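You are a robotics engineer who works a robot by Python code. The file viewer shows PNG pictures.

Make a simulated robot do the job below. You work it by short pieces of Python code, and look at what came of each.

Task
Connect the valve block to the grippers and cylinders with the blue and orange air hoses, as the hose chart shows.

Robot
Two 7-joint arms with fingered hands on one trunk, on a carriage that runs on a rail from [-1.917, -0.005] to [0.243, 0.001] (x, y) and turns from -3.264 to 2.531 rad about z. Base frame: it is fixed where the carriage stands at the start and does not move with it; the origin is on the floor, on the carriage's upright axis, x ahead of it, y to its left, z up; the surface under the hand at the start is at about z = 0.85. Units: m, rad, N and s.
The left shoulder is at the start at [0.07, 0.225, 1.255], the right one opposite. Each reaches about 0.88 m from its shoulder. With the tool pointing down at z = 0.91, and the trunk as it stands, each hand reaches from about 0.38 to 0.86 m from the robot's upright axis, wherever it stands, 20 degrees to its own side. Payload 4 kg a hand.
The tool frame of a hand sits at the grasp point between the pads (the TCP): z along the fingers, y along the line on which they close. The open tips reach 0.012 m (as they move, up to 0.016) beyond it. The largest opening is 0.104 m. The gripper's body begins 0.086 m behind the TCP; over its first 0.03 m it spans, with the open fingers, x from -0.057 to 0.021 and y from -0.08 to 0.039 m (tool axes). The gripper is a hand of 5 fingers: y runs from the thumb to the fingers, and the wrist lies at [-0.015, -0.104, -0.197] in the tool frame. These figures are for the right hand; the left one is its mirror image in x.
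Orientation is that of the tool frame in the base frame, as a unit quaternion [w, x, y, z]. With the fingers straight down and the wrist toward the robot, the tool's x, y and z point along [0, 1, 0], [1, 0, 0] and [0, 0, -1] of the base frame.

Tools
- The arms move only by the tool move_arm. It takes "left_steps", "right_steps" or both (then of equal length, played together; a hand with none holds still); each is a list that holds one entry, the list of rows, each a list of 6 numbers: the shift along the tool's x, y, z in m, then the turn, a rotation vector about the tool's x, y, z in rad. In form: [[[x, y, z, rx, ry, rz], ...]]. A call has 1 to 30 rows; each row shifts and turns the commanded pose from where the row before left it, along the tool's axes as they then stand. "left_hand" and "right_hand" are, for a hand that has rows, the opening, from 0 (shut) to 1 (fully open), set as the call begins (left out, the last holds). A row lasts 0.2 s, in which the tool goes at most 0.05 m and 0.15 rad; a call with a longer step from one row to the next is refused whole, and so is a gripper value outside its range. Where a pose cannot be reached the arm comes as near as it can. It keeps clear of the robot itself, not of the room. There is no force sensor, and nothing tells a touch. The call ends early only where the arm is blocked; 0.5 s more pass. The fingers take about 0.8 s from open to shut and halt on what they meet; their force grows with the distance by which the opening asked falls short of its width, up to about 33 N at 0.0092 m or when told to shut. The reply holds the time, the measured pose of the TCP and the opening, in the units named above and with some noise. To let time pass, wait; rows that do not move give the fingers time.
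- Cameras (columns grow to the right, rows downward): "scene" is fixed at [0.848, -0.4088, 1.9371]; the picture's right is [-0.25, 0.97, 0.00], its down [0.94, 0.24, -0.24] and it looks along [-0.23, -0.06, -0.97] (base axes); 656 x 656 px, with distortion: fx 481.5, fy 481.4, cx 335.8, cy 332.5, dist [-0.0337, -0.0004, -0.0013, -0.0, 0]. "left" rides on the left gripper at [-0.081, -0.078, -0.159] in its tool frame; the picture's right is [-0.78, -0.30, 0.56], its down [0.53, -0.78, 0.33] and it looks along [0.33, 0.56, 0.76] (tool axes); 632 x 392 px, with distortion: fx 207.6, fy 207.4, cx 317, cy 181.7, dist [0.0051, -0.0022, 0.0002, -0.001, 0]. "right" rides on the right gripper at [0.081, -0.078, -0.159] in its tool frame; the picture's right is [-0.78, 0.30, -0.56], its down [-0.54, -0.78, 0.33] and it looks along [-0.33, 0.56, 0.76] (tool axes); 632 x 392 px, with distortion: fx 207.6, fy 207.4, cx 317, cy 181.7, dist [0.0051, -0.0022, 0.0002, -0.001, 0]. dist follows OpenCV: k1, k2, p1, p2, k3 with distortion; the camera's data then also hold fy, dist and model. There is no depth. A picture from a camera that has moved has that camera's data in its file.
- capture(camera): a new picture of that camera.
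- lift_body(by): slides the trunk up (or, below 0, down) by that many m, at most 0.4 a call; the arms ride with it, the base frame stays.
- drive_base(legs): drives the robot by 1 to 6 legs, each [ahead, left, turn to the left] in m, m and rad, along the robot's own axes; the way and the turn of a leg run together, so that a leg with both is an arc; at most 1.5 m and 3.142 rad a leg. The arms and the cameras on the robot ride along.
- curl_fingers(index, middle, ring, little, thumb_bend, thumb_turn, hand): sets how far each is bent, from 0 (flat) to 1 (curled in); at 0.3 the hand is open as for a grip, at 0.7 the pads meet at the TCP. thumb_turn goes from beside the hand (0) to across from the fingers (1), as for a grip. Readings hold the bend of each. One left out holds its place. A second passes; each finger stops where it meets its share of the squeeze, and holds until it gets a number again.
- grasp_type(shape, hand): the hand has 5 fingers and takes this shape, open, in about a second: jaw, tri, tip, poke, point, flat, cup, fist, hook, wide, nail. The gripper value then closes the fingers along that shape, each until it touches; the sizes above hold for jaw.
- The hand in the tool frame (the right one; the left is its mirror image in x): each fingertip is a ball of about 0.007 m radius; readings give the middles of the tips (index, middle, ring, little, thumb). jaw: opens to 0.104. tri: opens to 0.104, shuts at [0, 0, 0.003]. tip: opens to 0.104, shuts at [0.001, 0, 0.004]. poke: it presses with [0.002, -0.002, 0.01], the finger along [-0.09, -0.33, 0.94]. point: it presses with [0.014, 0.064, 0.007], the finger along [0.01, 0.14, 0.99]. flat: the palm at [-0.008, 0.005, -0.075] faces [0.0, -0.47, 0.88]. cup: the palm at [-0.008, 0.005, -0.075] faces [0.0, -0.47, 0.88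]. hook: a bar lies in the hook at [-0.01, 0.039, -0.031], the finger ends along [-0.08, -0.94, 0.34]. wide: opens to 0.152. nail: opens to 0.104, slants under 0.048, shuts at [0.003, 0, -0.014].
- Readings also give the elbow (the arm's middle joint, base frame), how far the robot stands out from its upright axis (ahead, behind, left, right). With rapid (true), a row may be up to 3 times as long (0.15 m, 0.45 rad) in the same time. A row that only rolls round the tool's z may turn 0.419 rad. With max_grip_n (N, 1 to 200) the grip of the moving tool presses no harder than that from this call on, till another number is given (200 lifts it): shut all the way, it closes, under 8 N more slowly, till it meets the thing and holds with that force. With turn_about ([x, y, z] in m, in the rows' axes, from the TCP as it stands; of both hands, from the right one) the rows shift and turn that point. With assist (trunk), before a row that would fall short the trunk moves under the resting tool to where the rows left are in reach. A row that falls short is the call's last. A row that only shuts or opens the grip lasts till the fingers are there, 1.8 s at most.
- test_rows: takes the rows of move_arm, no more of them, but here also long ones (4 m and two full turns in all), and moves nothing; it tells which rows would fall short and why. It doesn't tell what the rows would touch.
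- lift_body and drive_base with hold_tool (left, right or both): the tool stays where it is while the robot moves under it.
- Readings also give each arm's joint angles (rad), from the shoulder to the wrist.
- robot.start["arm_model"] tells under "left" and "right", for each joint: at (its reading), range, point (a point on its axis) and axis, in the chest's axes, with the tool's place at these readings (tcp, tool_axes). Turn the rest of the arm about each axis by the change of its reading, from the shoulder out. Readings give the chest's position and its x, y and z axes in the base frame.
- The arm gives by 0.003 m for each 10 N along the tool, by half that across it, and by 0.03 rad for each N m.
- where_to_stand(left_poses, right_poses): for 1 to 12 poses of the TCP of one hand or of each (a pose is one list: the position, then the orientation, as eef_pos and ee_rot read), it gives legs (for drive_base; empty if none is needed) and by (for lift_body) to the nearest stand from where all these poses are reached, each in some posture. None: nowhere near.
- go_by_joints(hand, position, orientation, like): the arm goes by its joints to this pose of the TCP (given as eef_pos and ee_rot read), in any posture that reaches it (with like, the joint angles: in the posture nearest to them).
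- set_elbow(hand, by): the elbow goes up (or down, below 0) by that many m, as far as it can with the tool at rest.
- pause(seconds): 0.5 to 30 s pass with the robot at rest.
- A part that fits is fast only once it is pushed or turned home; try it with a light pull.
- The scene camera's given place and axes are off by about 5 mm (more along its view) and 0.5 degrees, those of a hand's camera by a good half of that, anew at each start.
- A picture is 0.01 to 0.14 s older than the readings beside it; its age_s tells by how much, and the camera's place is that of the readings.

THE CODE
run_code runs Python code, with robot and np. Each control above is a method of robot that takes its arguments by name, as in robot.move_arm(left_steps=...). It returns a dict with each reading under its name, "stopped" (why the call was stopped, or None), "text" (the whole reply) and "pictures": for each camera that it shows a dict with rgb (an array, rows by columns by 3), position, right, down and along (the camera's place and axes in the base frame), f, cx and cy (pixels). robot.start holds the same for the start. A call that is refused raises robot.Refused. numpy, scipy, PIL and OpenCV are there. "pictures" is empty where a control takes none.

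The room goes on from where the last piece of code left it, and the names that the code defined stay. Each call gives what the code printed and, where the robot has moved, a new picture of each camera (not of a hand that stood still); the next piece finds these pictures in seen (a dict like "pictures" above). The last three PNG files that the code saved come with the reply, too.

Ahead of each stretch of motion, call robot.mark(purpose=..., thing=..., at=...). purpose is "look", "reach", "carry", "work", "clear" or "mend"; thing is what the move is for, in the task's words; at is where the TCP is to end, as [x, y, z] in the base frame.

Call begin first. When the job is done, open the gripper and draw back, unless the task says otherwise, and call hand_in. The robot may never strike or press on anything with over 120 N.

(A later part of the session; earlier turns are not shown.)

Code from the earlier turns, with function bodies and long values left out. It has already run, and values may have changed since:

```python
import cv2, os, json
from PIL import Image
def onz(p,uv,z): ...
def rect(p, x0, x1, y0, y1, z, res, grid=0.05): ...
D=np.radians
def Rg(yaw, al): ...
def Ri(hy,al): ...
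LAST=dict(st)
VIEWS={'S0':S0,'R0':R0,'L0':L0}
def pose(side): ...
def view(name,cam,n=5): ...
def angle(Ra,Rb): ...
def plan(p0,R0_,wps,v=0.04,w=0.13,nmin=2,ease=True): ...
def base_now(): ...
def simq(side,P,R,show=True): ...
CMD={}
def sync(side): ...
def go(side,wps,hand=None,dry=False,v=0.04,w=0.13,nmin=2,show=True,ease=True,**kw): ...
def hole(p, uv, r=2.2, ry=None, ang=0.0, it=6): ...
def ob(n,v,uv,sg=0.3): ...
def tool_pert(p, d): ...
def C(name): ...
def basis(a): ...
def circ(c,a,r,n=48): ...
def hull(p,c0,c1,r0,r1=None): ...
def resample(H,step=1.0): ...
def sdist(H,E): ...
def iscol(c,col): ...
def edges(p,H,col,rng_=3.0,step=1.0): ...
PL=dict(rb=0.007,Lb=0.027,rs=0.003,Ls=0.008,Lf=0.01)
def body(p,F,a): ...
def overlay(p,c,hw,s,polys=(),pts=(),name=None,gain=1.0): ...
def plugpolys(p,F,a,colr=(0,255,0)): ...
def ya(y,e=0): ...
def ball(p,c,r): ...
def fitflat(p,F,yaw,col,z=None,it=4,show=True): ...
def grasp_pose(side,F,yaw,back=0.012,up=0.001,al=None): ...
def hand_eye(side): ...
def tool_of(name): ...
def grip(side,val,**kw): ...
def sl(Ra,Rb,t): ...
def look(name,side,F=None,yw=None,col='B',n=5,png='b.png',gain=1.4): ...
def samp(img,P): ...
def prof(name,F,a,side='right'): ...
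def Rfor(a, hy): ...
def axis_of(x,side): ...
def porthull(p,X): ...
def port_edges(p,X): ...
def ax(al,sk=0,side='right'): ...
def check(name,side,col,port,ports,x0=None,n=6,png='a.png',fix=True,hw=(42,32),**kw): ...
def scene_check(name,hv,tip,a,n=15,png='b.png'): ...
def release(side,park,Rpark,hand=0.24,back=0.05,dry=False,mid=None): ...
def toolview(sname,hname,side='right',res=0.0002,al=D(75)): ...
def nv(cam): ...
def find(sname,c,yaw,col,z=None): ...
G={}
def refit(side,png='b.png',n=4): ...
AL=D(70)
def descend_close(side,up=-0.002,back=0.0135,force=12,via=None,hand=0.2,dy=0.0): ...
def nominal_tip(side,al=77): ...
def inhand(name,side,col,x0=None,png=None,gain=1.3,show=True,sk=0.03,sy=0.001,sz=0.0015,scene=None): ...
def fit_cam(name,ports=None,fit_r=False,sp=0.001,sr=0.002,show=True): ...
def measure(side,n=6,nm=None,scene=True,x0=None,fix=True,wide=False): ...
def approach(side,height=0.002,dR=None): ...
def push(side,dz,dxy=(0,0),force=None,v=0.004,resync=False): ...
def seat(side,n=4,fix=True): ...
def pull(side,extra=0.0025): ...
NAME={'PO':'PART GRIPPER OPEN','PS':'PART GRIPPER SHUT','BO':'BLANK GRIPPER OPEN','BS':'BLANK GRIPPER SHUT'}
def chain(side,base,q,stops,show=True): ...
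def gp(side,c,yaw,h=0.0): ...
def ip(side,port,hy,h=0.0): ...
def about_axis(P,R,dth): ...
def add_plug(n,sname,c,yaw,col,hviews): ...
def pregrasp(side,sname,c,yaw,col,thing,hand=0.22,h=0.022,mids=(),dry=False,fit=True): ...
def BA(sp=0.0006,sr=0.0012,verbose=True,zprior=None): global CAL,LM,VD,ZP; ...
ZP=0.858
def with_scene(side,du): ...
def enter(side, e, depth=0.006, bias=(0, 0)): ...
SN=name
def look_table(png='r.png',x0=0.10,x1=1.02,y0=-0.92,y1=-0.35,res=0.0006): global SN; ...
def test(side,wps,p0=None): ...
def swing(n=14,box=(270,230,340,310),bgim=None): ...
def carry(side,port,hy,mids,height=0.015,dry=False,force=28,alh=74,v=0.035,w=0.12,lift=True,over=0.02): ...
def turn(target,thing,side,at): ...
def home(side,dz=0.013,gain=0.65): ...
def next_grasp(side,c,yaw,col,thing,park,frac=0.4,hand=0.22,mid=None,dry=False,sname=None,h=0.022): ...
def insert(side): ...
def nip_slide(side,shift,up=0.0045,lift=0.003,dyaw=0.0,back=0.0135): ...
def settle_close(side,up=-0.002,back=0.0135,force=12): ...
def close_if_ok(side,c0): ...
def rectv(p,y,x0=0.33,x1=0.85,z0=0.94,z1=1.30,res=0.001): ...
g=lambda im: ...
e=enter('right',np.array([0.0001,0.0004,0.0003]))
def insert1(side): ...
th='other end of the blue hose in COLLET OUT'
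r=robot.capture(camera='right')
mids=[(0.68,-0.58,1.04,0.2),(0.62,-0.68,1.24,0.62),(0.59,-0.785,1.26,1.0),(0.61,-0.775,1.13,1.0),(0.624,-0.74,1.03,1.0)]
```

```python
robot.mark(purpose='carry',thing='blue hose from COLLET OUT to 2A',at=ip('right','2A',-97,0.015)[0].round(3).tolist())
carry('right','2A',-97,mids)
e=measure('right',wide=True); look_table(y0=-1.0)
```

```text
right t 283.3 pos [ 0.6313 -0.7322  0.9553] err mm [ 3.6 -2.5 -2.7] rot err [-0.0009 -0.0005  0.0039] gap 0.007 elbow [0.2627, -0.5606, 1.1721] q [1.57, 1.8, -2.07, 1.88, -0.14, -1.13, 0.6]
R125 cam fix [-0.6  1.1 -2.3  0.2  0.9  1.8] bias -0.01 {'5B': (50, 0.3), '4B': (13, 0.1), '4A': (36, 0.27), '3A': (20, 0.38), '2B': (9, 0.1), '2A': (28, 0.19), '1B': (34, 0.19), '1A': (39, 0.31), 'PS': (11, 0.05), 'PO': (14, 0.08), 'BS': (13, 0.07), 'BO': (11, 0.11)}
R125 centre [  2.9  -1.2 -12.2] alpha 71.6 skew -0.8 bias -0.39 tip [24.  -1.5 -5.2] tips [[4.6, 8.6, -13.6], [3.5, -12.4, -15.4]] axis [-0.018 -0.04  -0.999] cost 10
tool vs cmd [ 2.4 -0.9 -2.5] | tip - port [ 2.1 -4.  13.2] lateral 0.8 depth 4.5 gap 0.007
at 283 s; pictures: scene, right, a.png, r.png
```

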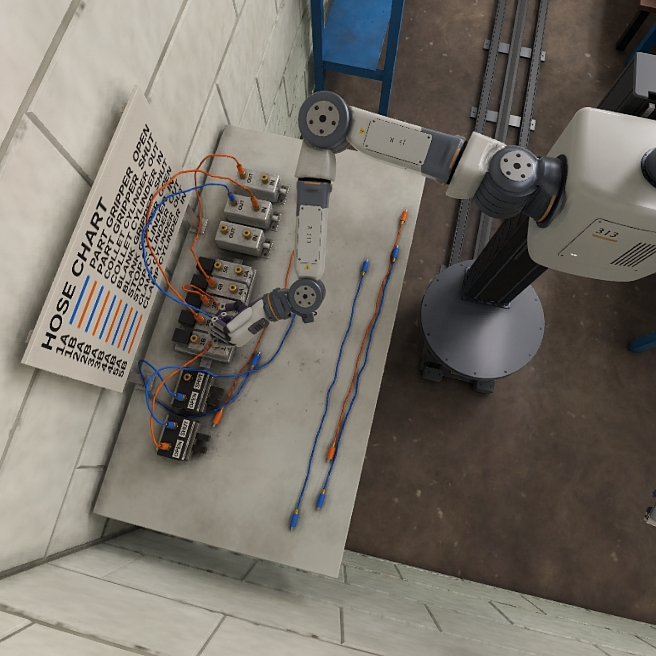

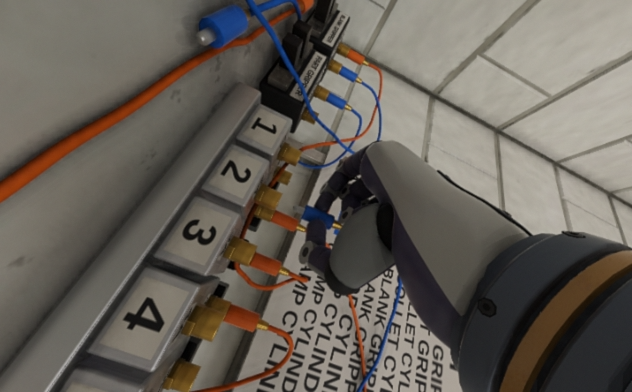

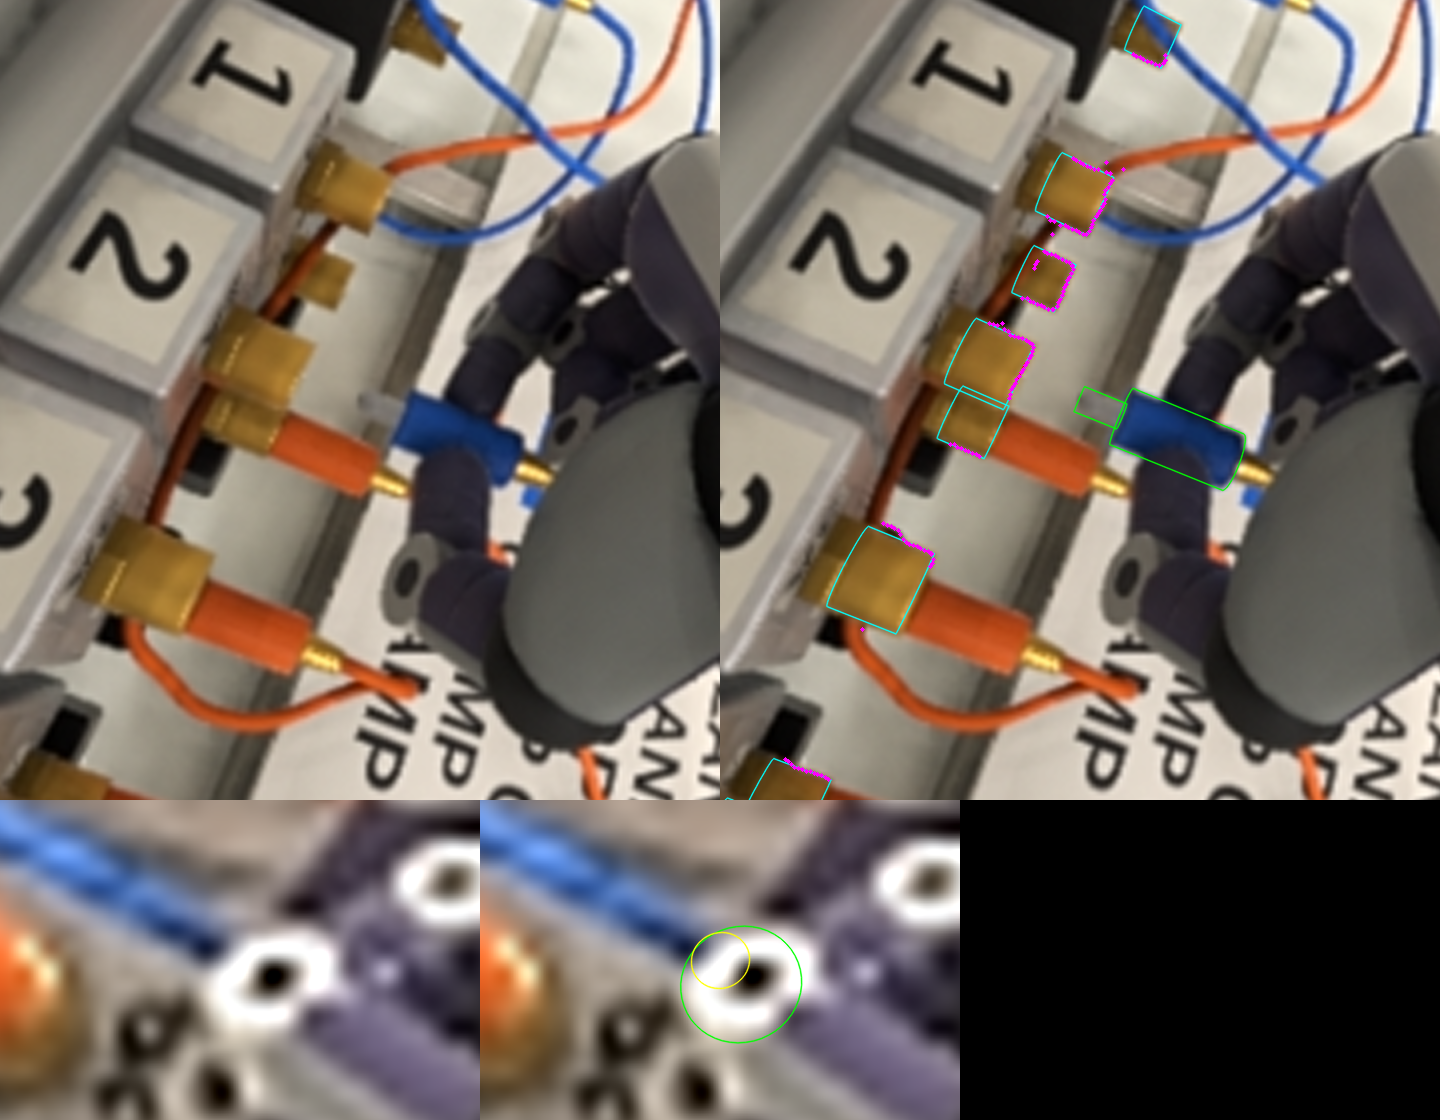

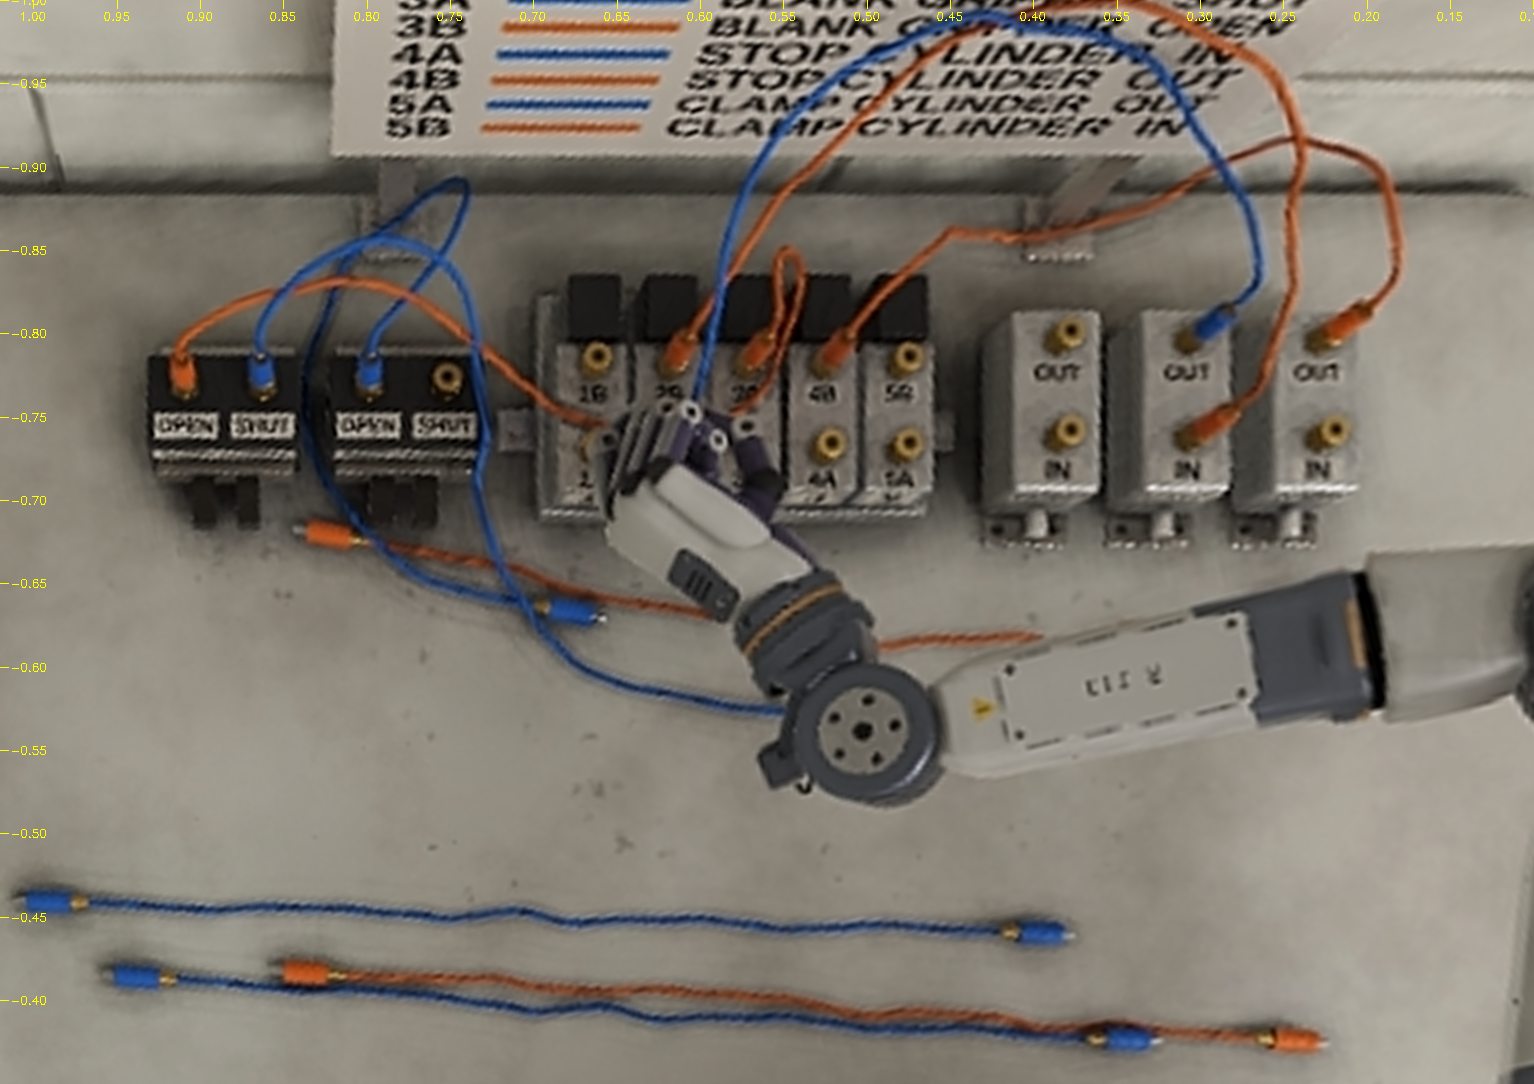

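```python
ok=insert('right')
```

```text
right t 284.3 pos [ 0.6296 -0.7267  0.945 ] err mm [ 1.7 -0.1 -0.3] rot err [-0.0003 -0.0008  0.0017] gap 0.007 elbow [0.2705, -0.5574, 1.1714] q [1.56, 1.78, -2.09, 1.89, -0.16, -1.14, 0.64]
R126 cam fix [-1.2  1.1 -0.7  0.6  1.8 -0.6] bias 0.02 {'5B': (53, 0.21), '4B': (11, 0.09), '4A': (44, 0.15), '3A': (36, 0.21), '2A': (30, 0.12), '1B': (32, 0.13), '1A': (37, 0.18), 'PS': (13, 0.07), 'PO': (13, 0.03), 'BS': (12, 0.08), 'BO': (12, 0.21)}
R126 centre [  2.8  -1.1 -12. ] alpha 73.0 skew -1.3 bias -0.44 tip [24.1 -1.6 -5.5] tips [[4.6, 8.6, -13.6], [3.5, -12.4, -15.4]] axis [-0.025 -0.017 -1.   ] cost 11
tool vs cmd [-0.4  0.6 -0.3] | tip - port [-0.5  0.9  2.8] lateral -0.2 depth -1.0 gap 0.007
R127 cam fix [-2.2  0.7 -1.8  0.5  1.7 -0.1] bias 0.00 {'5B': (43, 0.23), '4B': (12, 0.04), '4A': (47, 0.16), '3A': (38, 0.32), '2B': (9, 0.16), '2A': (32, 0.16), '1B': (30, 0.18), '1A': (36, 0.15), 'PS': (13, 0.18), 'PO': (13, 0.22), 'BS': (11, 0.04), 'BO': (12, 0.12)}
R127 centre [  2.2  -1.  -12.4] alpha 71.8 skew -2.1 bias -0.39 tip [23.3 -1.8 -5.5] tips [[4.5, 9.1, -14.5], [1.3, -11.8, -15.3]] axis [-0.037 -0.033 -0.999] cost 12
tool vs cmd [ 0.9 -0.5  2.2] | tip - port [ 0.3 -1.  -3. ] lateral 0.0 depth 1.0 gap 0.0066
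R128 gap at port mm 0.2, side -0.1, lean 1.5 deg tool vs cmd [0.4 0.4 7.7] gap 0.004
R129 gap at port mm 0.4, side 0.1, lean 1.3 deg tool vs cmd [ 0.4 -0.1 -1.1] gap 0.0041
holds
at 287 s; pictures: scene, right, b.png, a.png
```

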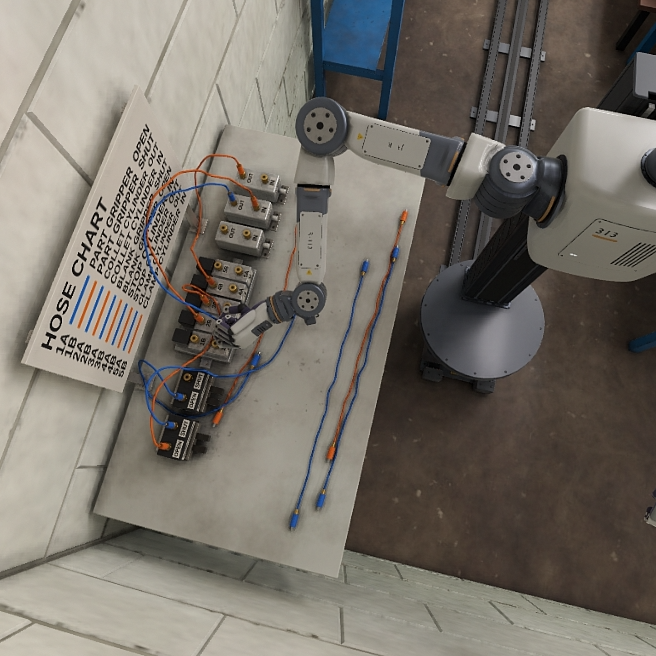

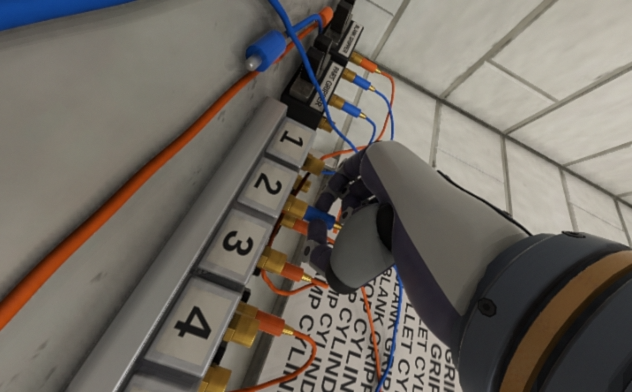

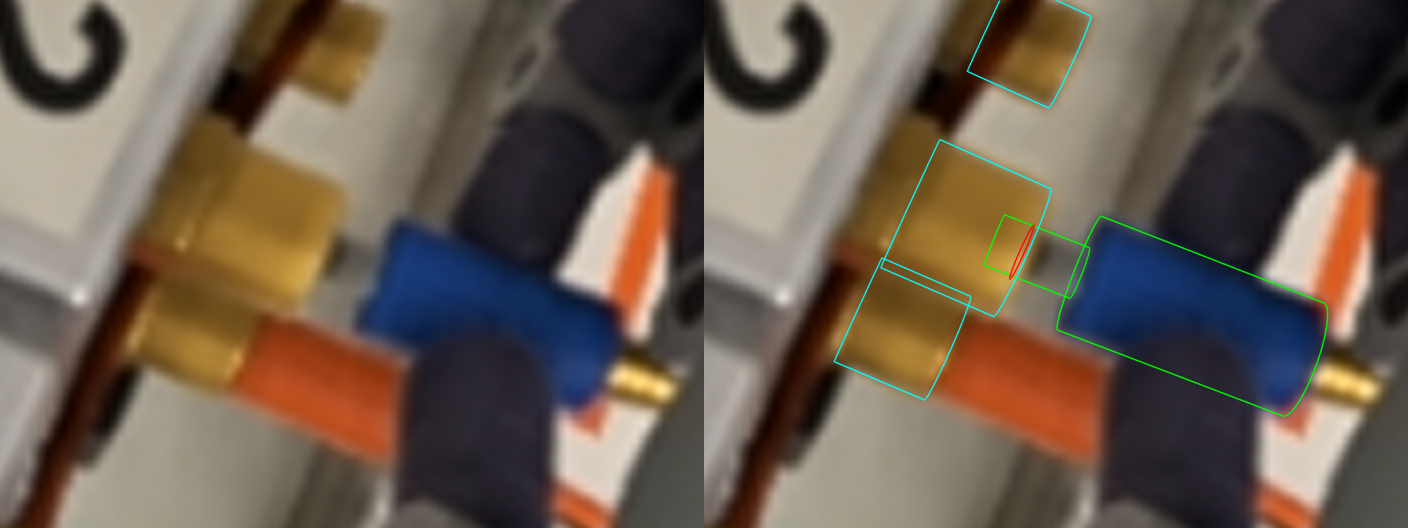

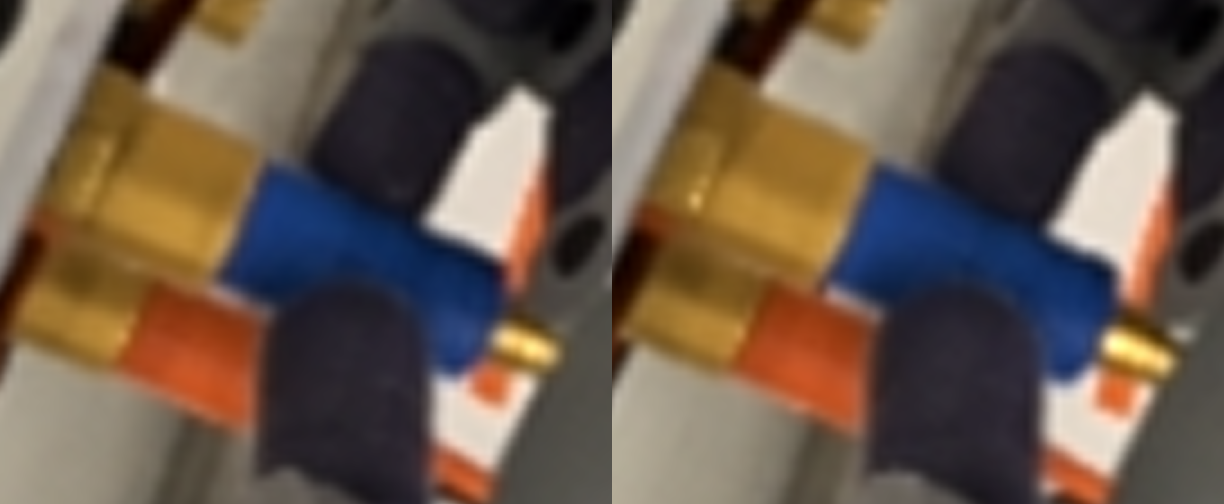

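```python
qr=np.array(LAST['right_joint angles']); P_,R_=CMD['right']
Pg,Rgp=gp('right',(0.837,-0.416),0); Pi,Ri_=ip('right','1B',-120,0.015)
Rm=Rfor(ax(74,0,'right'),D(-50))
b0=base_now(); qpark=chain('right',b0,qr,[('park',[(P_+[0,0.05,0.03],R_),(np.array([0.72,-0.50,1.04]),sl(R_,Rg(D(25),AL),0.8))])])
for hd in (0.03,-0.3,-0.55,-0.8):
    print(hd); b=(0.2413,0,hd,1.185)
    q=chain('right',b,qpark,[('o5p',[(Pg+[0,0,0.06],Rgp),(Pg,Rgp)]),('up',[(np.array([0.79,-0.42,1.0]),sl(Rgp,Rm,0.3)),(np.array([0.58,-0.43,1.25]),sl(Rgp,Rm,0.9))]),
       ('swing',[(np.array([0.51,-0.59,1.26]),sl(Rm,Ri_,0.3)),(np.array([0.63,-0.70,1.26]),sl(Rm,Ri_,0.7))]),('1B',[(np.array([0.67,-0.75,1.08]),Ri_),(Pi-[0,0,0.03],Ri_)])])
```

```text
park   [ 1.5  1.6 -1.4  2.1  0.9 -1.6  1.5] margin 0.24 err 0.000 elbow [ 0.35 -0.56  1.19] min z 1.18 14
0.03
  o5p    [ 1.2  1.  -1.5  1.7  0.6 -1.6  2.5] margin 0.32 err 0.000 elbow [ 0.51 -0.5   1.11] min z 1.11 8
  up     [ 2.   2.  -1.   2.5  1.2 -1.4 -0.2] margin 0.01 err 0.092 elbow [ 0.2  -0.54  1.14] min z 1.11 18
  swing  [ 1.7  1.8 -1.2  2.   0.5 -1.5 -0.3] margin 0.01 err 0.074 elbow [ 0.28 -0.56  1.18] min z 1.10 10
  1B     [ 1.1  1.4 -1.6  1.4  0.2 -1.4  0.7] margin 0.48 err 0.000 elbow [ 0.39 -0.55  1.15] min z 1.15 9
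-0.3
  o5p    [ 1.3  0.5 -1.6  1.3  0.6 -1.5  2.3] margin 0.24 err 0.000 elbow [ 0.48 -0.46  1.1 ] min z 1.10 17
  up     [ 2.2  1.4 -1.5  2.5  0.9 -1.3  0. ] margin 0.01 err 0.036 elbow [ 0.19 -0.57  1.22] min z 1.10 18
  swing  [ 1.8  1.3 -1.4  1.8  0.5 -1.5 -0.2] margin 0.01 err 0.036 elbow [ 0.26 -0.57  1.22] min z 1.16 10
  1B     [ 1.2  0.9 -1.6  1.2  0.1 -1.4  0.5] margin 0.48 err 0.000 elbow [ 0.37 -0.54  1.1 ] min z 1.10 9
-0.55
  o5p    [ 1.3  0.1 -1.6  1.   0.7 -1.4  2.2] margin 0.19 err 0.000 elbow [ 0.46 -0.41  1.1 ] min z 1.10 24
  up     [ 2.2  1.1 -1.7  2.4  0.8 -1.2  0.2] margin 0.08 err 0.000 elbow [ 0.16 -0.55  1.28] min z 1.10 18
  swing  [ 1.9  0.9 -1.6  1.6  0.5 -1.4 -0.1] margin 0.07 err 0.000 elbow [ 0.25 -0.56  1.25] min z 1.22 10
  1B     [ 1.3  0.5 -1.6  0.8  0.  -1.2  0.4] margin 0.58 err 0.000 elbow [ 0.37 -0.5   1.09] min z 1.09 9
-0.8
  o5p    [ 1.3 -0.4 -1.6  0.4  0.6 -1.1  1.9] margin 0.01 err 0.040 elbow [ 0.44 -0.31  1.09] min z 1.09 31
  up     [ 2.1  0.8 -1.6  2.3  0.7 -1.   0.3] margin 0.01 err 0.000 elbow [ 0.13 -0.52  1.31] min z 1.10 18
  swing  [ 1.9  0.5 -1.6  1.4  0.5 -1.2 -0.1] margin 0.24 err 0.000 elbow [ 0.24 -0.52  1.27] min z 1.27 10
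  1B     [ 1.3 -0.1 -1.6  0.3  0.  -1.   0.4] margin 0.18 err 0.020 elbow [ 0.38 -0.41  1.09] min z 1.09 9
at 287 s; pictures: none, as the robot has not moved
```

```python
for hd in (-0.25,-0.4):
  for hm in (-40,-70):
    print(hd,hm); b=(0.2413,0,hd,1.185); Rm=Rfor(ax(74,0,'right'),D(hm))
    qs=chain('right',b0,qr,[('park',[(P_+[0,0.05,0.03],R_),(about_axis(np.array([0.80,-0.43,1.02]),Rgp,b0[2]-hd)[0],about_axis(Pg,Rg(D(0),AL),b0[2]-hd)[1])])])
    q=chain('right',b,qs,[('o5p',[(Pg+[0,0,0.06],Rgp),(Pg,Rgp)]),('up',[(np.array([0.79,-0.42,1.0]),sl(Rgp,Rm,0.3)),(np.array([0.62,-0.43,1.21]),sl(Rgp,Rm,0.85))]),
       ('swing',[(np.array([0.555,-0.58,1.215]),sl(Rm,Ri_,0.2)),(np.array([0.565,-0.68,1.22]),sl(Rm,Ri_,0.5)),(np.array([0.66,-0.745,1.23]),sl(Rm,Ri_,0.85))]),('1B',[(np.array([0.675,-0.765,1.08]),Ri_),(Pi-[0,0,0.03],Ri_)])])
```

```text
-0.25 -40
  park   [ 1.7  0.7 -1.7  1.7  0.9 -1.7  2.3] margin 0.01 err 0.007 elbow [ 0.59 -0.43  1.21] min z 1.18 17
  o5p    [ 1.3  0.6 -1.7  1.4  0.7 -1.5  2.4] margin 0.33 err 0.000 elbow [ 0.49 -0.47  1.11] min z 1.11 6
  up     [ 2.   1.6 -1.6  2.5  0.7 -1.1  0.1] margin 0.01 err 0.038 elbow [ 0.19 -0.57  1.2 ] min z 1.12 18
  swing  [ 1.7  1.2 -1.4  1.6  0.3 -1.5 -0.1] margin 0.01 err 0.033 elbow [ 0.31 -0.57  1.21] min z 1.15 13
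  1B     [ 1.2  1.  -1.5  1.2  0.  -1.4  0.5] margin 0.51 err 0.000 elbow [ 0.37 -0.55  1.11] min z 1.11 8
-0.25 -70
  park   [ 1.7  0.7 -1.7  1.7  0.9 -1.7  2.3] margin 0.01 err 0.007 elbow [ 0.59 -0.43  1.21] min z 1.18 17
  o5p    [ 1.3  0.6 -1.7  1.4  0.7 -1.5  2.4] margin 0.33 err 0.000 elbow [ 0.49 -0.47  1.11] min z 1.11 6
  up     [ 2.3  1.1 -1.9  2.5  0.7 -1.8  0.6] margin 0.02 err 0.000 elbow [ 0.31 -0.55  1.3 ] min z 1.12 16
  swing  [ 1.9  1.2 -1.6  1.6  0.4 -1.5 -0.1] margin 0.01 err 0.017 elbow [ 0.32 -0.57  1.23] min z 1.18 10
  1B     [ 1.2  1.  -1.6  1.2  0.1 -1.4  0.5] margin 0.50 err 0.000 elbow [ 0.37 -0.55  1.12] min z 1.12 8
-0.4 -40
  park   [ 1.7  0.5 -1.7  1.5  1.  -1.6  2.3] margin 0.01 err 0.005 elbow [ 0.63 -0.36  1.21] min z 1.17 18
  o5p    [ 1.3  0.3 -1.7  1.2  0.7 -1.4  2.3] margin 0.39 err 0.000 elbow [ 0.48 -0.44  1.11] min z 1.11 6
  up     [ 2.   1.3 -1.7  2.5  0.6 -1.1  0.3] margin 0.03 err 0.000 elbow [ 0.18 -0.57  1.23] min z 1.11 18
  swing  [ 1.8  1.  -1.5  1.5  0.4 -1.4 -0.1] margin 0.03 err 0.000 elbow [ 0.31 -0.56  1.23] min z 1.18 13
  1B     [ 1.2  0.7 -1.5  1.1  0.  -1.3  0.4] margin 0.55 err 0.000 elbow [ 0.37 -0.53  1.09] min z 1.09 8
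-0.4 -70
  park   [ 1.7  0.5 -1.7  1.5  1.  -1.6  2.3] margin 0.01 err 0.005 elbow [ 0.63 -0.36  1.21] min z 1.17 18
  o5p    [ 1.3  0.3 -1.7  1.2  0.7 -1.4  2.3] margin 0.39 err 0.000 elbow [ 0.48 -0.44  1.11] min z 1.11 6
  up     [ 2.3  0.9 -1.9  2.4  0.7 -1.7  0.6] margin 0.13 err 0.000 elbow [ 0.29 -0.53  1.33] min z 1.12 16
  swing  [ 1.9  0.9 -1.7  1.4  0.4 -1.5 -0. ] margin 0.07 err 0.000 elbow [ 0.32 -0.55  1.25] min z 1.22 10
  1B     [ 1.3  0.7 -1.7  1.1  0.1 -1.3  0.5] margin 0.55 err 0.000 elbow [ 0.37 -0.53  1.11] min z 1.11 8
at 287 s; pictures: none, as the robot has not moved
```

```python
th='orange hose for 1B'
F,yw=find(SN,(0.837,-0.416),0.0,'O'); Pg,Rgp=grasp_pose('right',F,yw,back=0.0135)
P_,R_=CMD['right']
mid=[(np.array([0.68,-0.60,1.02]),sl(R_,Rg(D(25),AL),0.4))]
release('right',Pg+[0,0,0.07],Rgp,hand=0.22,mid=mid,dry=True)
```

```text
scene: centre [ 0.8366 -0.4164  0.8582] yaw -2.0 36
20 rows
sim q [ 1.27  1.05 -1.44  1.73  0.72 -1.7   2.42] margin 0.23 err 0.0000 min elbow z 1.130
every row is in reach
right fingertips at the last pose, as now bent (base frame): [[0.838, -0.427, 0.93], [0.811, -0.415, 0.967], [0.793, -0.413, 0.969], [0.78, -0.41, 0.969], [0.836, -0.407, 0.93]]
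at 287 s; pictures: scene
```

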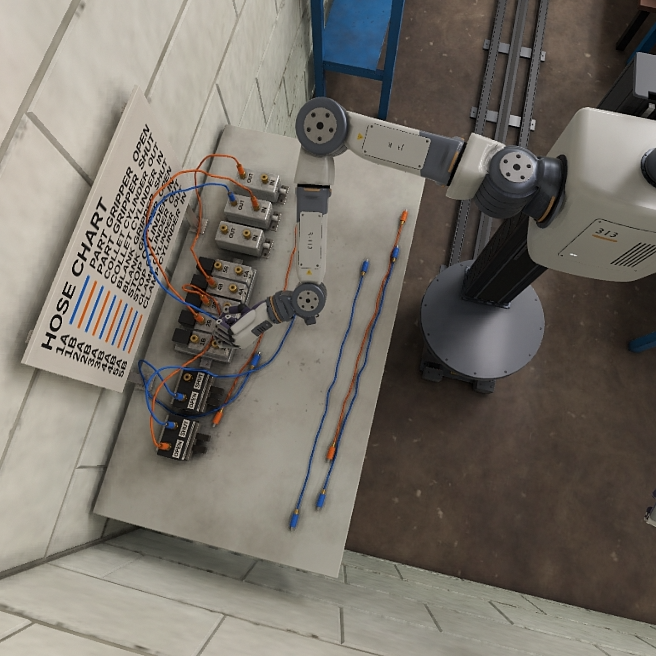

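```python
next_grasp('right',(0.837,-0.416),0,'O',th,(0.69,-0.59,1.02),frac=0.3)
p=C(G['view']); Image.fromarray(cv2.resize(p['rgb'][130:330,200:440],None,fx=5,fy=5,interpolation=cv2.INTER_CUBIC)).save('c.png')
```

```text
scene: centre [ 0.8366 -0.4164  0.8582] yaw -2.0 36
right t 290.5 [0.6912, -0.5907, 1.0198] elbow [0.3645, -0.5602, 1.1814] q [ 1.69  1.52 -1.86  2.06  0.32 -1.72  0.93]
right t 293.8 pos [ 0.8399 -0.4175  0.8688] err mm [ 1.7 -0.   1.7] rot err [ 0.0024  0.0072 -0.0006] gap 0.0241 elbow [0.5151, -0.4932, 1.1353] q [1.33, 1.01, -1.65, 1.66, 0.74, -1.57, 2.52]
tool [ 0.8397 -0.4179  0.8673] vs cmd mm [ 1.4 -0.4  0.1] rot [0.0018 0.0063 0.0022] tips [[0.8366, -0.4366, 0.8808], [0.8387, -0.3978, 0.8808]]
F [ 0.8495 -0.4165  0.8582] yaw -4.2 centre in tool [-5.8 -2.2  7.6]
at 294 s; pictures: scene, right, b.png, c.png
```

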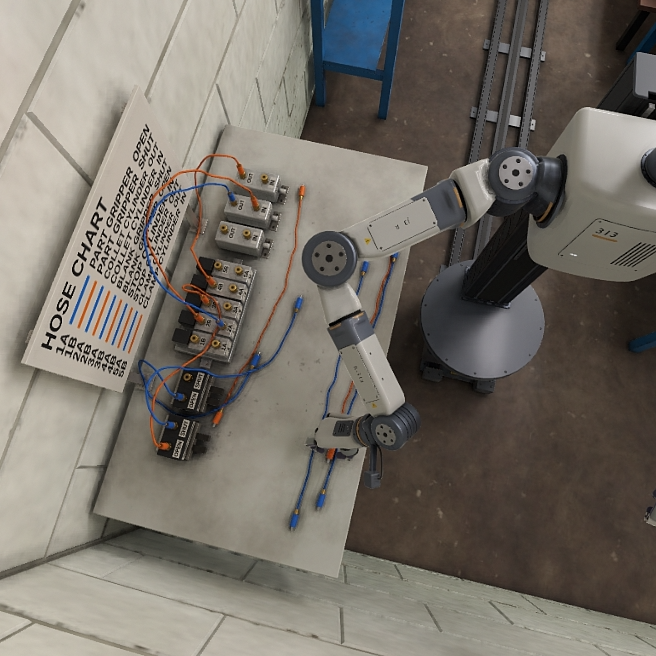

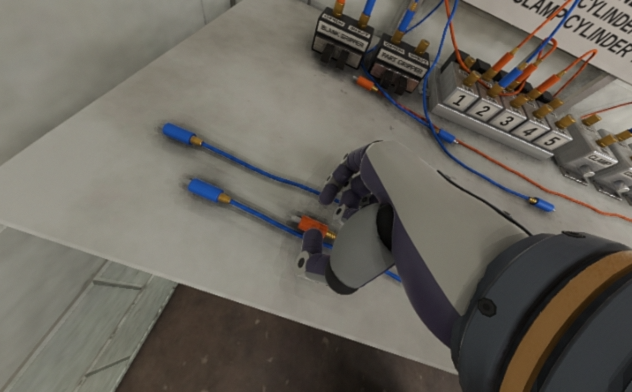

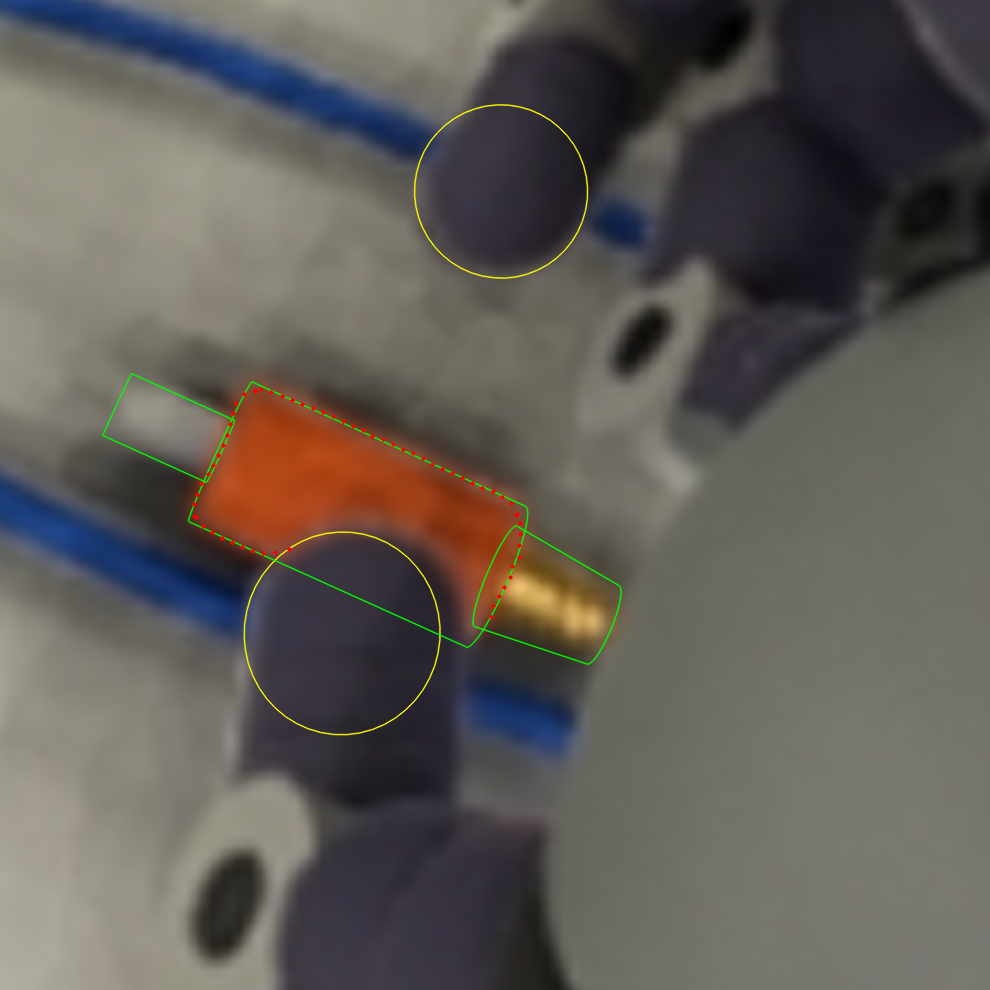

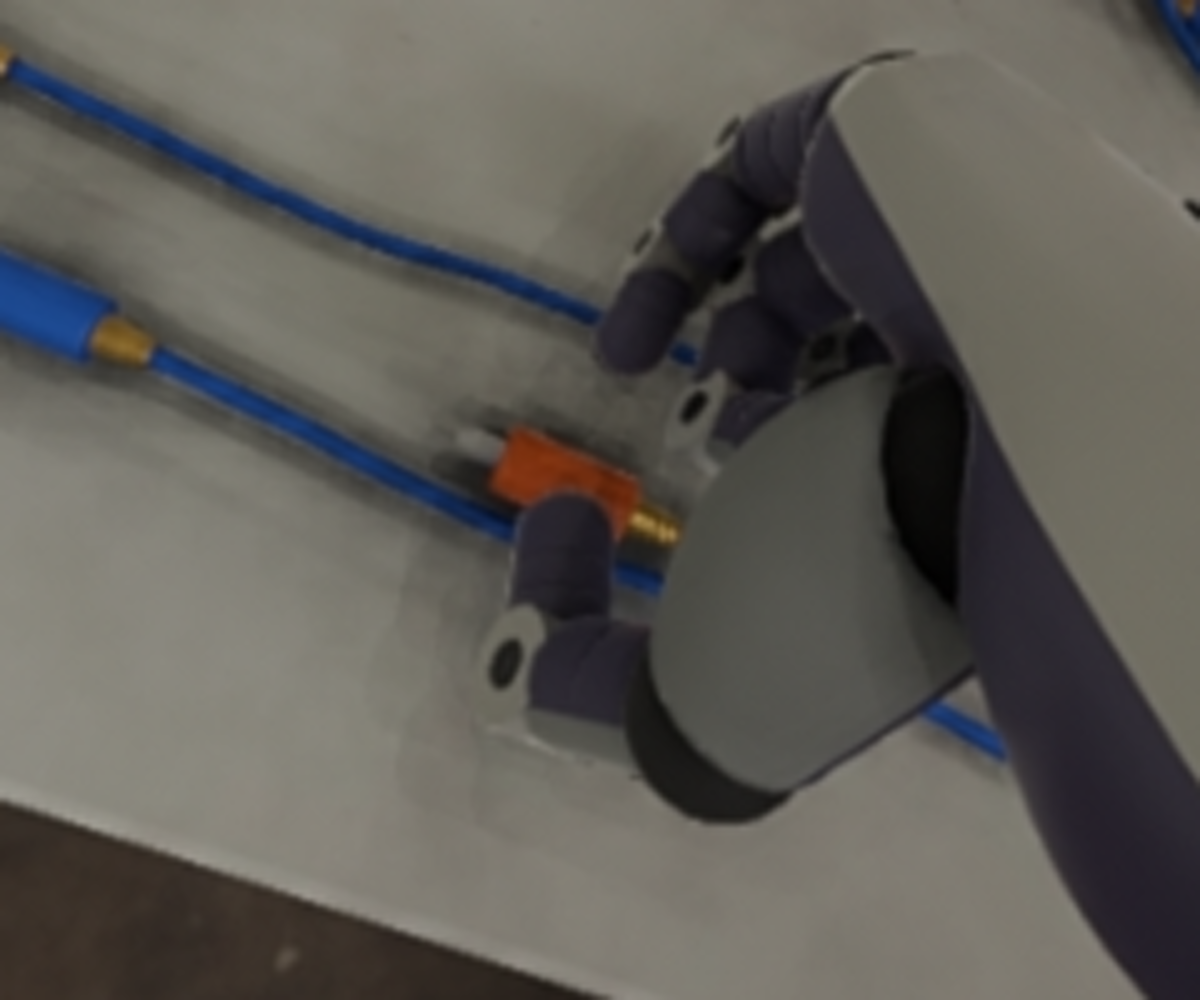

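```python
p=C(G['view']); c=G['F']-PL['Lb']/2*ya(G['yaw']); print(c)
for z in (0.8535,0.856):
    print(z,[ (onz(p,np.array(u,float),z)-c).round(4).tolist() for u in [(299.6,235.4),(327.6,245.2),(317.6,192.6),(335.6,200.0)]])
# height of the hose from the scene and hand views
S=C(SN); Image.fromarray(np.hstack([rect(S,0.78,0.97,-0.48,-0.38,0.8535,0.0003,0.02),rect(p,0.78,0.97,-0.48,-0.38,0.8535,0.0003,0.02)])).save('a.png')
```

```text
[ 0.83679544 -0.41553233  0.85815453]
0.8535 [[0.0084, 0.0104, -0.0047], [-0.0191, 0.01, -0.0047], [0.0046, -0.0389, -0.0047], [-0.0159, -0.0383, -0.0047]]
0.856 [[0.0086, 0.0112, -0.0022], [-0.0185, 0.0108, -0.0022], [0.0049, -0.0374, -0.0022], [-0.0153, -0.0369, -0.0022]]
at 294 s; pictures: a.png
```

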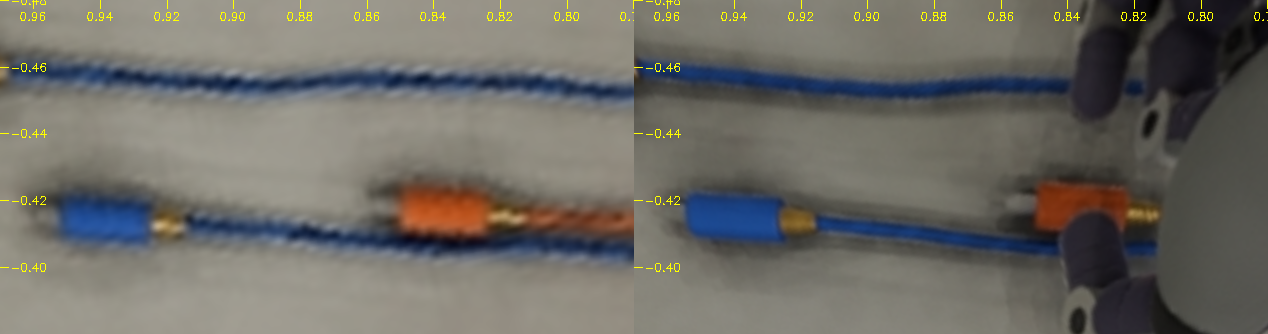

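```python
S=C(SN); H=C('L128'); rows=[]
def ctr(im,res,y0):
    f=im.astype(float); w=np.clip(f[...,0]-f[...,2]-60,0,None); return (w*np.arange(len(w))[:,None]).sum(0)/np.maximum(w.sum(0),1)*res+y0,(w>0).sum(0)*res
a=rect(S,0.28,0.40,-0.66,-0.59,0.854,0.0003,0); ya_,_=ctr(a,0.0003,-0.66)
for z in (0.852,0.853,0.854,0.855,0.856):
    b=rect(H,0.28,0.40,-0.66,-0.59,z,0.0003,0); yb,wb=ctr(b,0.0003,-0.66); m=wb>0.002
    print(z,'dy mm',np.round(np.median((yb-ya_)[m])*1e3,2),m.sum()); rows.append(b)
print(H['position'])
Image.fromarray(np.hstack([a,rows[1],rows[3]])).save('a.png')
```

```text
0.852 dy mm 31.6 400
0.853 dy mm 32.88 400
0.854 dy mm 34.26 400
0.855 dy mm 35.7 400
0.856 dy mm 37.12 400
[ 0.40290452 -0.55701513  0.89647517]
at 294 s; pictures: a.png
```

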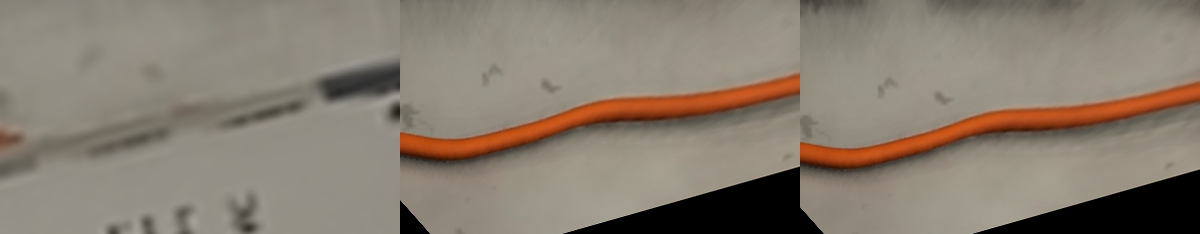

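```python
sv=[k for k,v in VIEWS.items() if v['cam']=='scene'][-8:]
for k in sv:
    a=rect(C(k),0.28,0.40,-0.66,-0.59,0.854,0.0003,0); f=a.astype(float); w=np.clip(f[...,0]-f[...,2]-35,0,None)
    ok_=(w>0).sum(0)>5; ya_=(w*np.arange(len(w))[:,None]).sum(0)/np.maximum(w.sum(0),1)*0.0003-0.66
    if ok_.mean()<0.9: continue
    out=[]
    for z in (0.852,0.854,0.856):
        b=rect(H,0.28,0.40,-0.66,-0.59,z,0.0003,0); yb,wb=ctr(b,0.0003,-0.66); out.append(np.round(np.median((yb-ya_)[ok_])*1e3,2))
    print(k,out); A_=rect(C(k),0.28,0.40,-0.66,-0.59,0.851,0.0003,0.01)
Image.fromarray(np.hstack([np.clip((A_.astype(float)-110)*3+128,0,255).astype(np.uint8)]+[rect(H,0.28,0.40,-0.66,-0.59,z,0.0003,0.01) for z in (0.850,0.852)])).save('a.png')
```

```text
S121 [np.float64(-1.34), np.float64(1.42), np.float64(3.94)]
at 294 s; pictures: a.png
```

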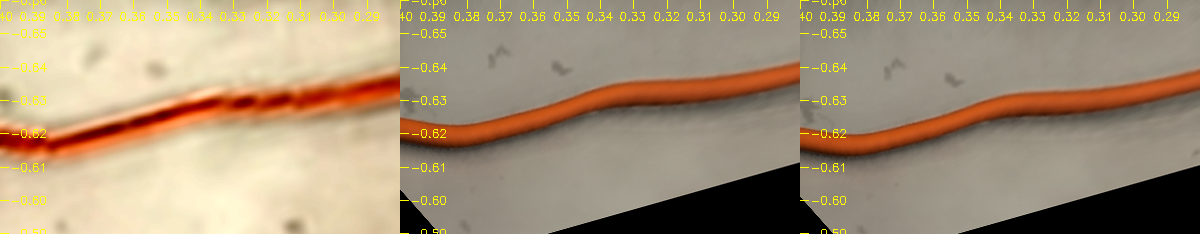

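```python
side='right'; CMD[side]=tool_of(G['view'])
Pg,Rgp=grasp_pose(side,G['F'],G['yaw'],back=0.0135,up=0.0035)
go(side,[(Pg+[0,0,0.008],Rgp),(Pg,Rgp)],v=0.012,hand=0.2)
grip(side,0.0,max_grip_n=8); refit(side); Image.open('b.png').resize((600,600)).save('c.png')
go(side,[(Pg+[-0.001,-0.006,0.013],Rgp)],v=0.012,ease=False)
nm=nv(side); view(nm,side,3); x,tip,a,im=inhand(nm,side,'O',png='b.png')
```

```text
right t 294.9 pos [ 0.8384 -0.4156  0.8481] err mm [-0.   1.1  0.5] rot err [0.0047 0.0008 0.0009] gap 0.0208 elbow [0.5182, -0.4865, 1.1243] q [1.29, 0.99, -1.65, 1.64, 0.73, -1.57, 2.57]
t 296.5 gap 0.0072 tips [[0.0045, 0.0093, -0.0121], [0.0031, -0.0139, -0.0153]] pos [0.8384, -0.4153, 0.8479]
tool [ 0.8382 -0.4162  0.848 ] vs cmd mm [-0.2  0.4  0.4] rot [ 0.0041  0.0033 -0.0003] tips [[0.8377, -0.4256, 0.8609], [0.837, -0.4023, 0.8635]]
F [ 0.8512 -0.4146  0.8582] yaw -5.2 centre in tool [ 3.5 -2.9 -9.5]
right t 297.3 pos [ 0.8355 -0.4231  0.861 ] err mm [-1.9 -0.4  0.4] rot err [0.0027 0.0009 0.0006] gap 0.0072 elbow [0.511, -0.4952, 1.1295] q [1.31, 1.01, -1.64, 1.66, 0.74, -1.58, 2.55]
R132 centre [ 3.6 -2.8 -9.8] alpha 70.8 skew -0.2 bias -0.39 tip [24.6 -2.9 -2.5] tips [[4.5, 9.3, -12.1], [2.9, -13.7, -14.6]] axis [ 0.997 -0.07   0.013] cost 11
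at 297 s; pictures: scene, right, c.png, b.png
```

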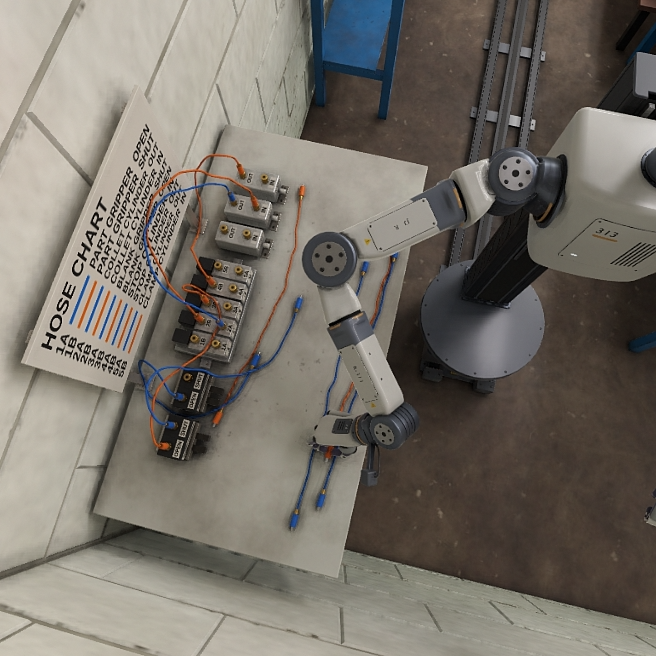

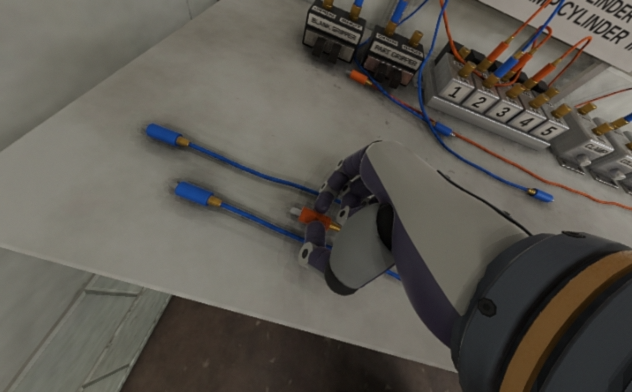

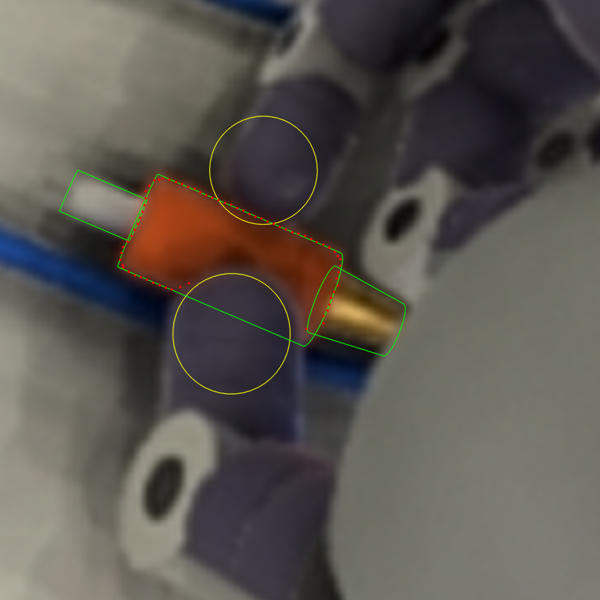

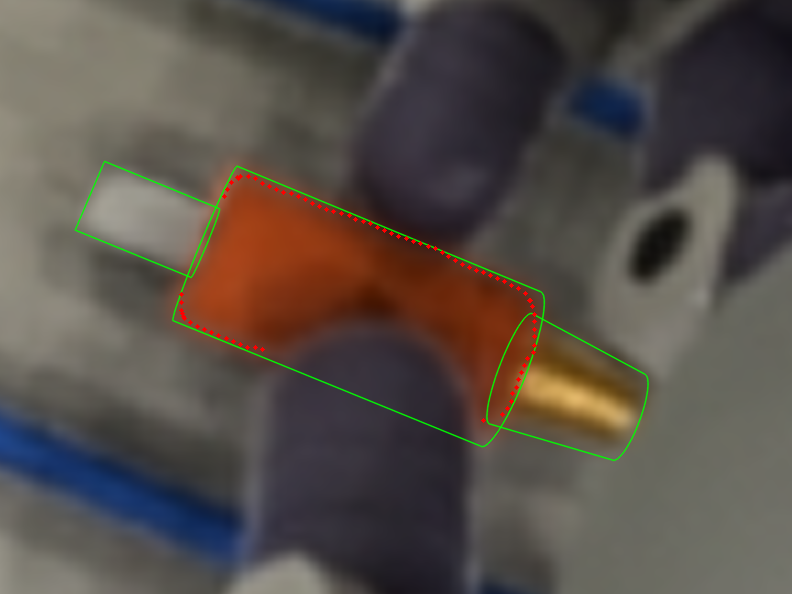

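```python
c2=np.array([0.815,-0.515,ZP]); G['F']=c2+0.0135*ya(G['yaw'])
P2,R2=grasp_pose(side,G['F'],G['yaw'],back=0.0135,up=0.004)
go(side,[(P2+[0.012,0.06,0.018],R2),(P2+[0.002,0.012,0.014],R2),(P2,R2)],v=0.022)
refit(side); Image.open('b.png').resize((600,600)).save('c.png')
settle_close(side); Image.open('b.png').resize((600,600)).save('b.png'); look_table()
```

```text
right t 298.8 pos [ 0.8156 -0.5169  0.8476] err mm [-1.7 -0.7 -0.5] rot err [ 0.0026  0.0009 -0.0041] gap 0.0072 elbow [0.4723, -0.5244, 1.1362] q [1.28, 1.17, -1.64, 1.59, 0.72, -1.4, 2.44]
tool [ 0.8163 -0.5174  0.8483] vs cmd mm [-1.  -1.2  0.1] rot [ 0.0054  0.0012 -0.0014] tips [[0.8156, -0.5267, 0.8611], [0.8154, -0.5036, 0.8631]]
F [ 0.8294 -0.5161  0.8582] yaw -6.1 centre in tool [ 3.5 -2.7 -9.2]
t 301.2 gap 0.0111 tips [[0.0035, 0.011, -0.0135], [0.0022, -0.016, -0.0148]] pos [0.8176, -0.5142, 0.8437]
tool [ 0.8172 -0.5143  0.8422] vs cmd mm [-1.1  1.7  0. ] rot [-0.0032 -0.0014  0.0053] tips [[0.8147, -0.525, 0.8561], [0.8158, -0.498, 0.8568]]
F [ 0.8311 -0.514   0.8582] yaw -10.5 centre in tool [  6.5  -2.7 -14.7]
at 301 s; pictures: scene, right, c.png, b.png, r.png
```

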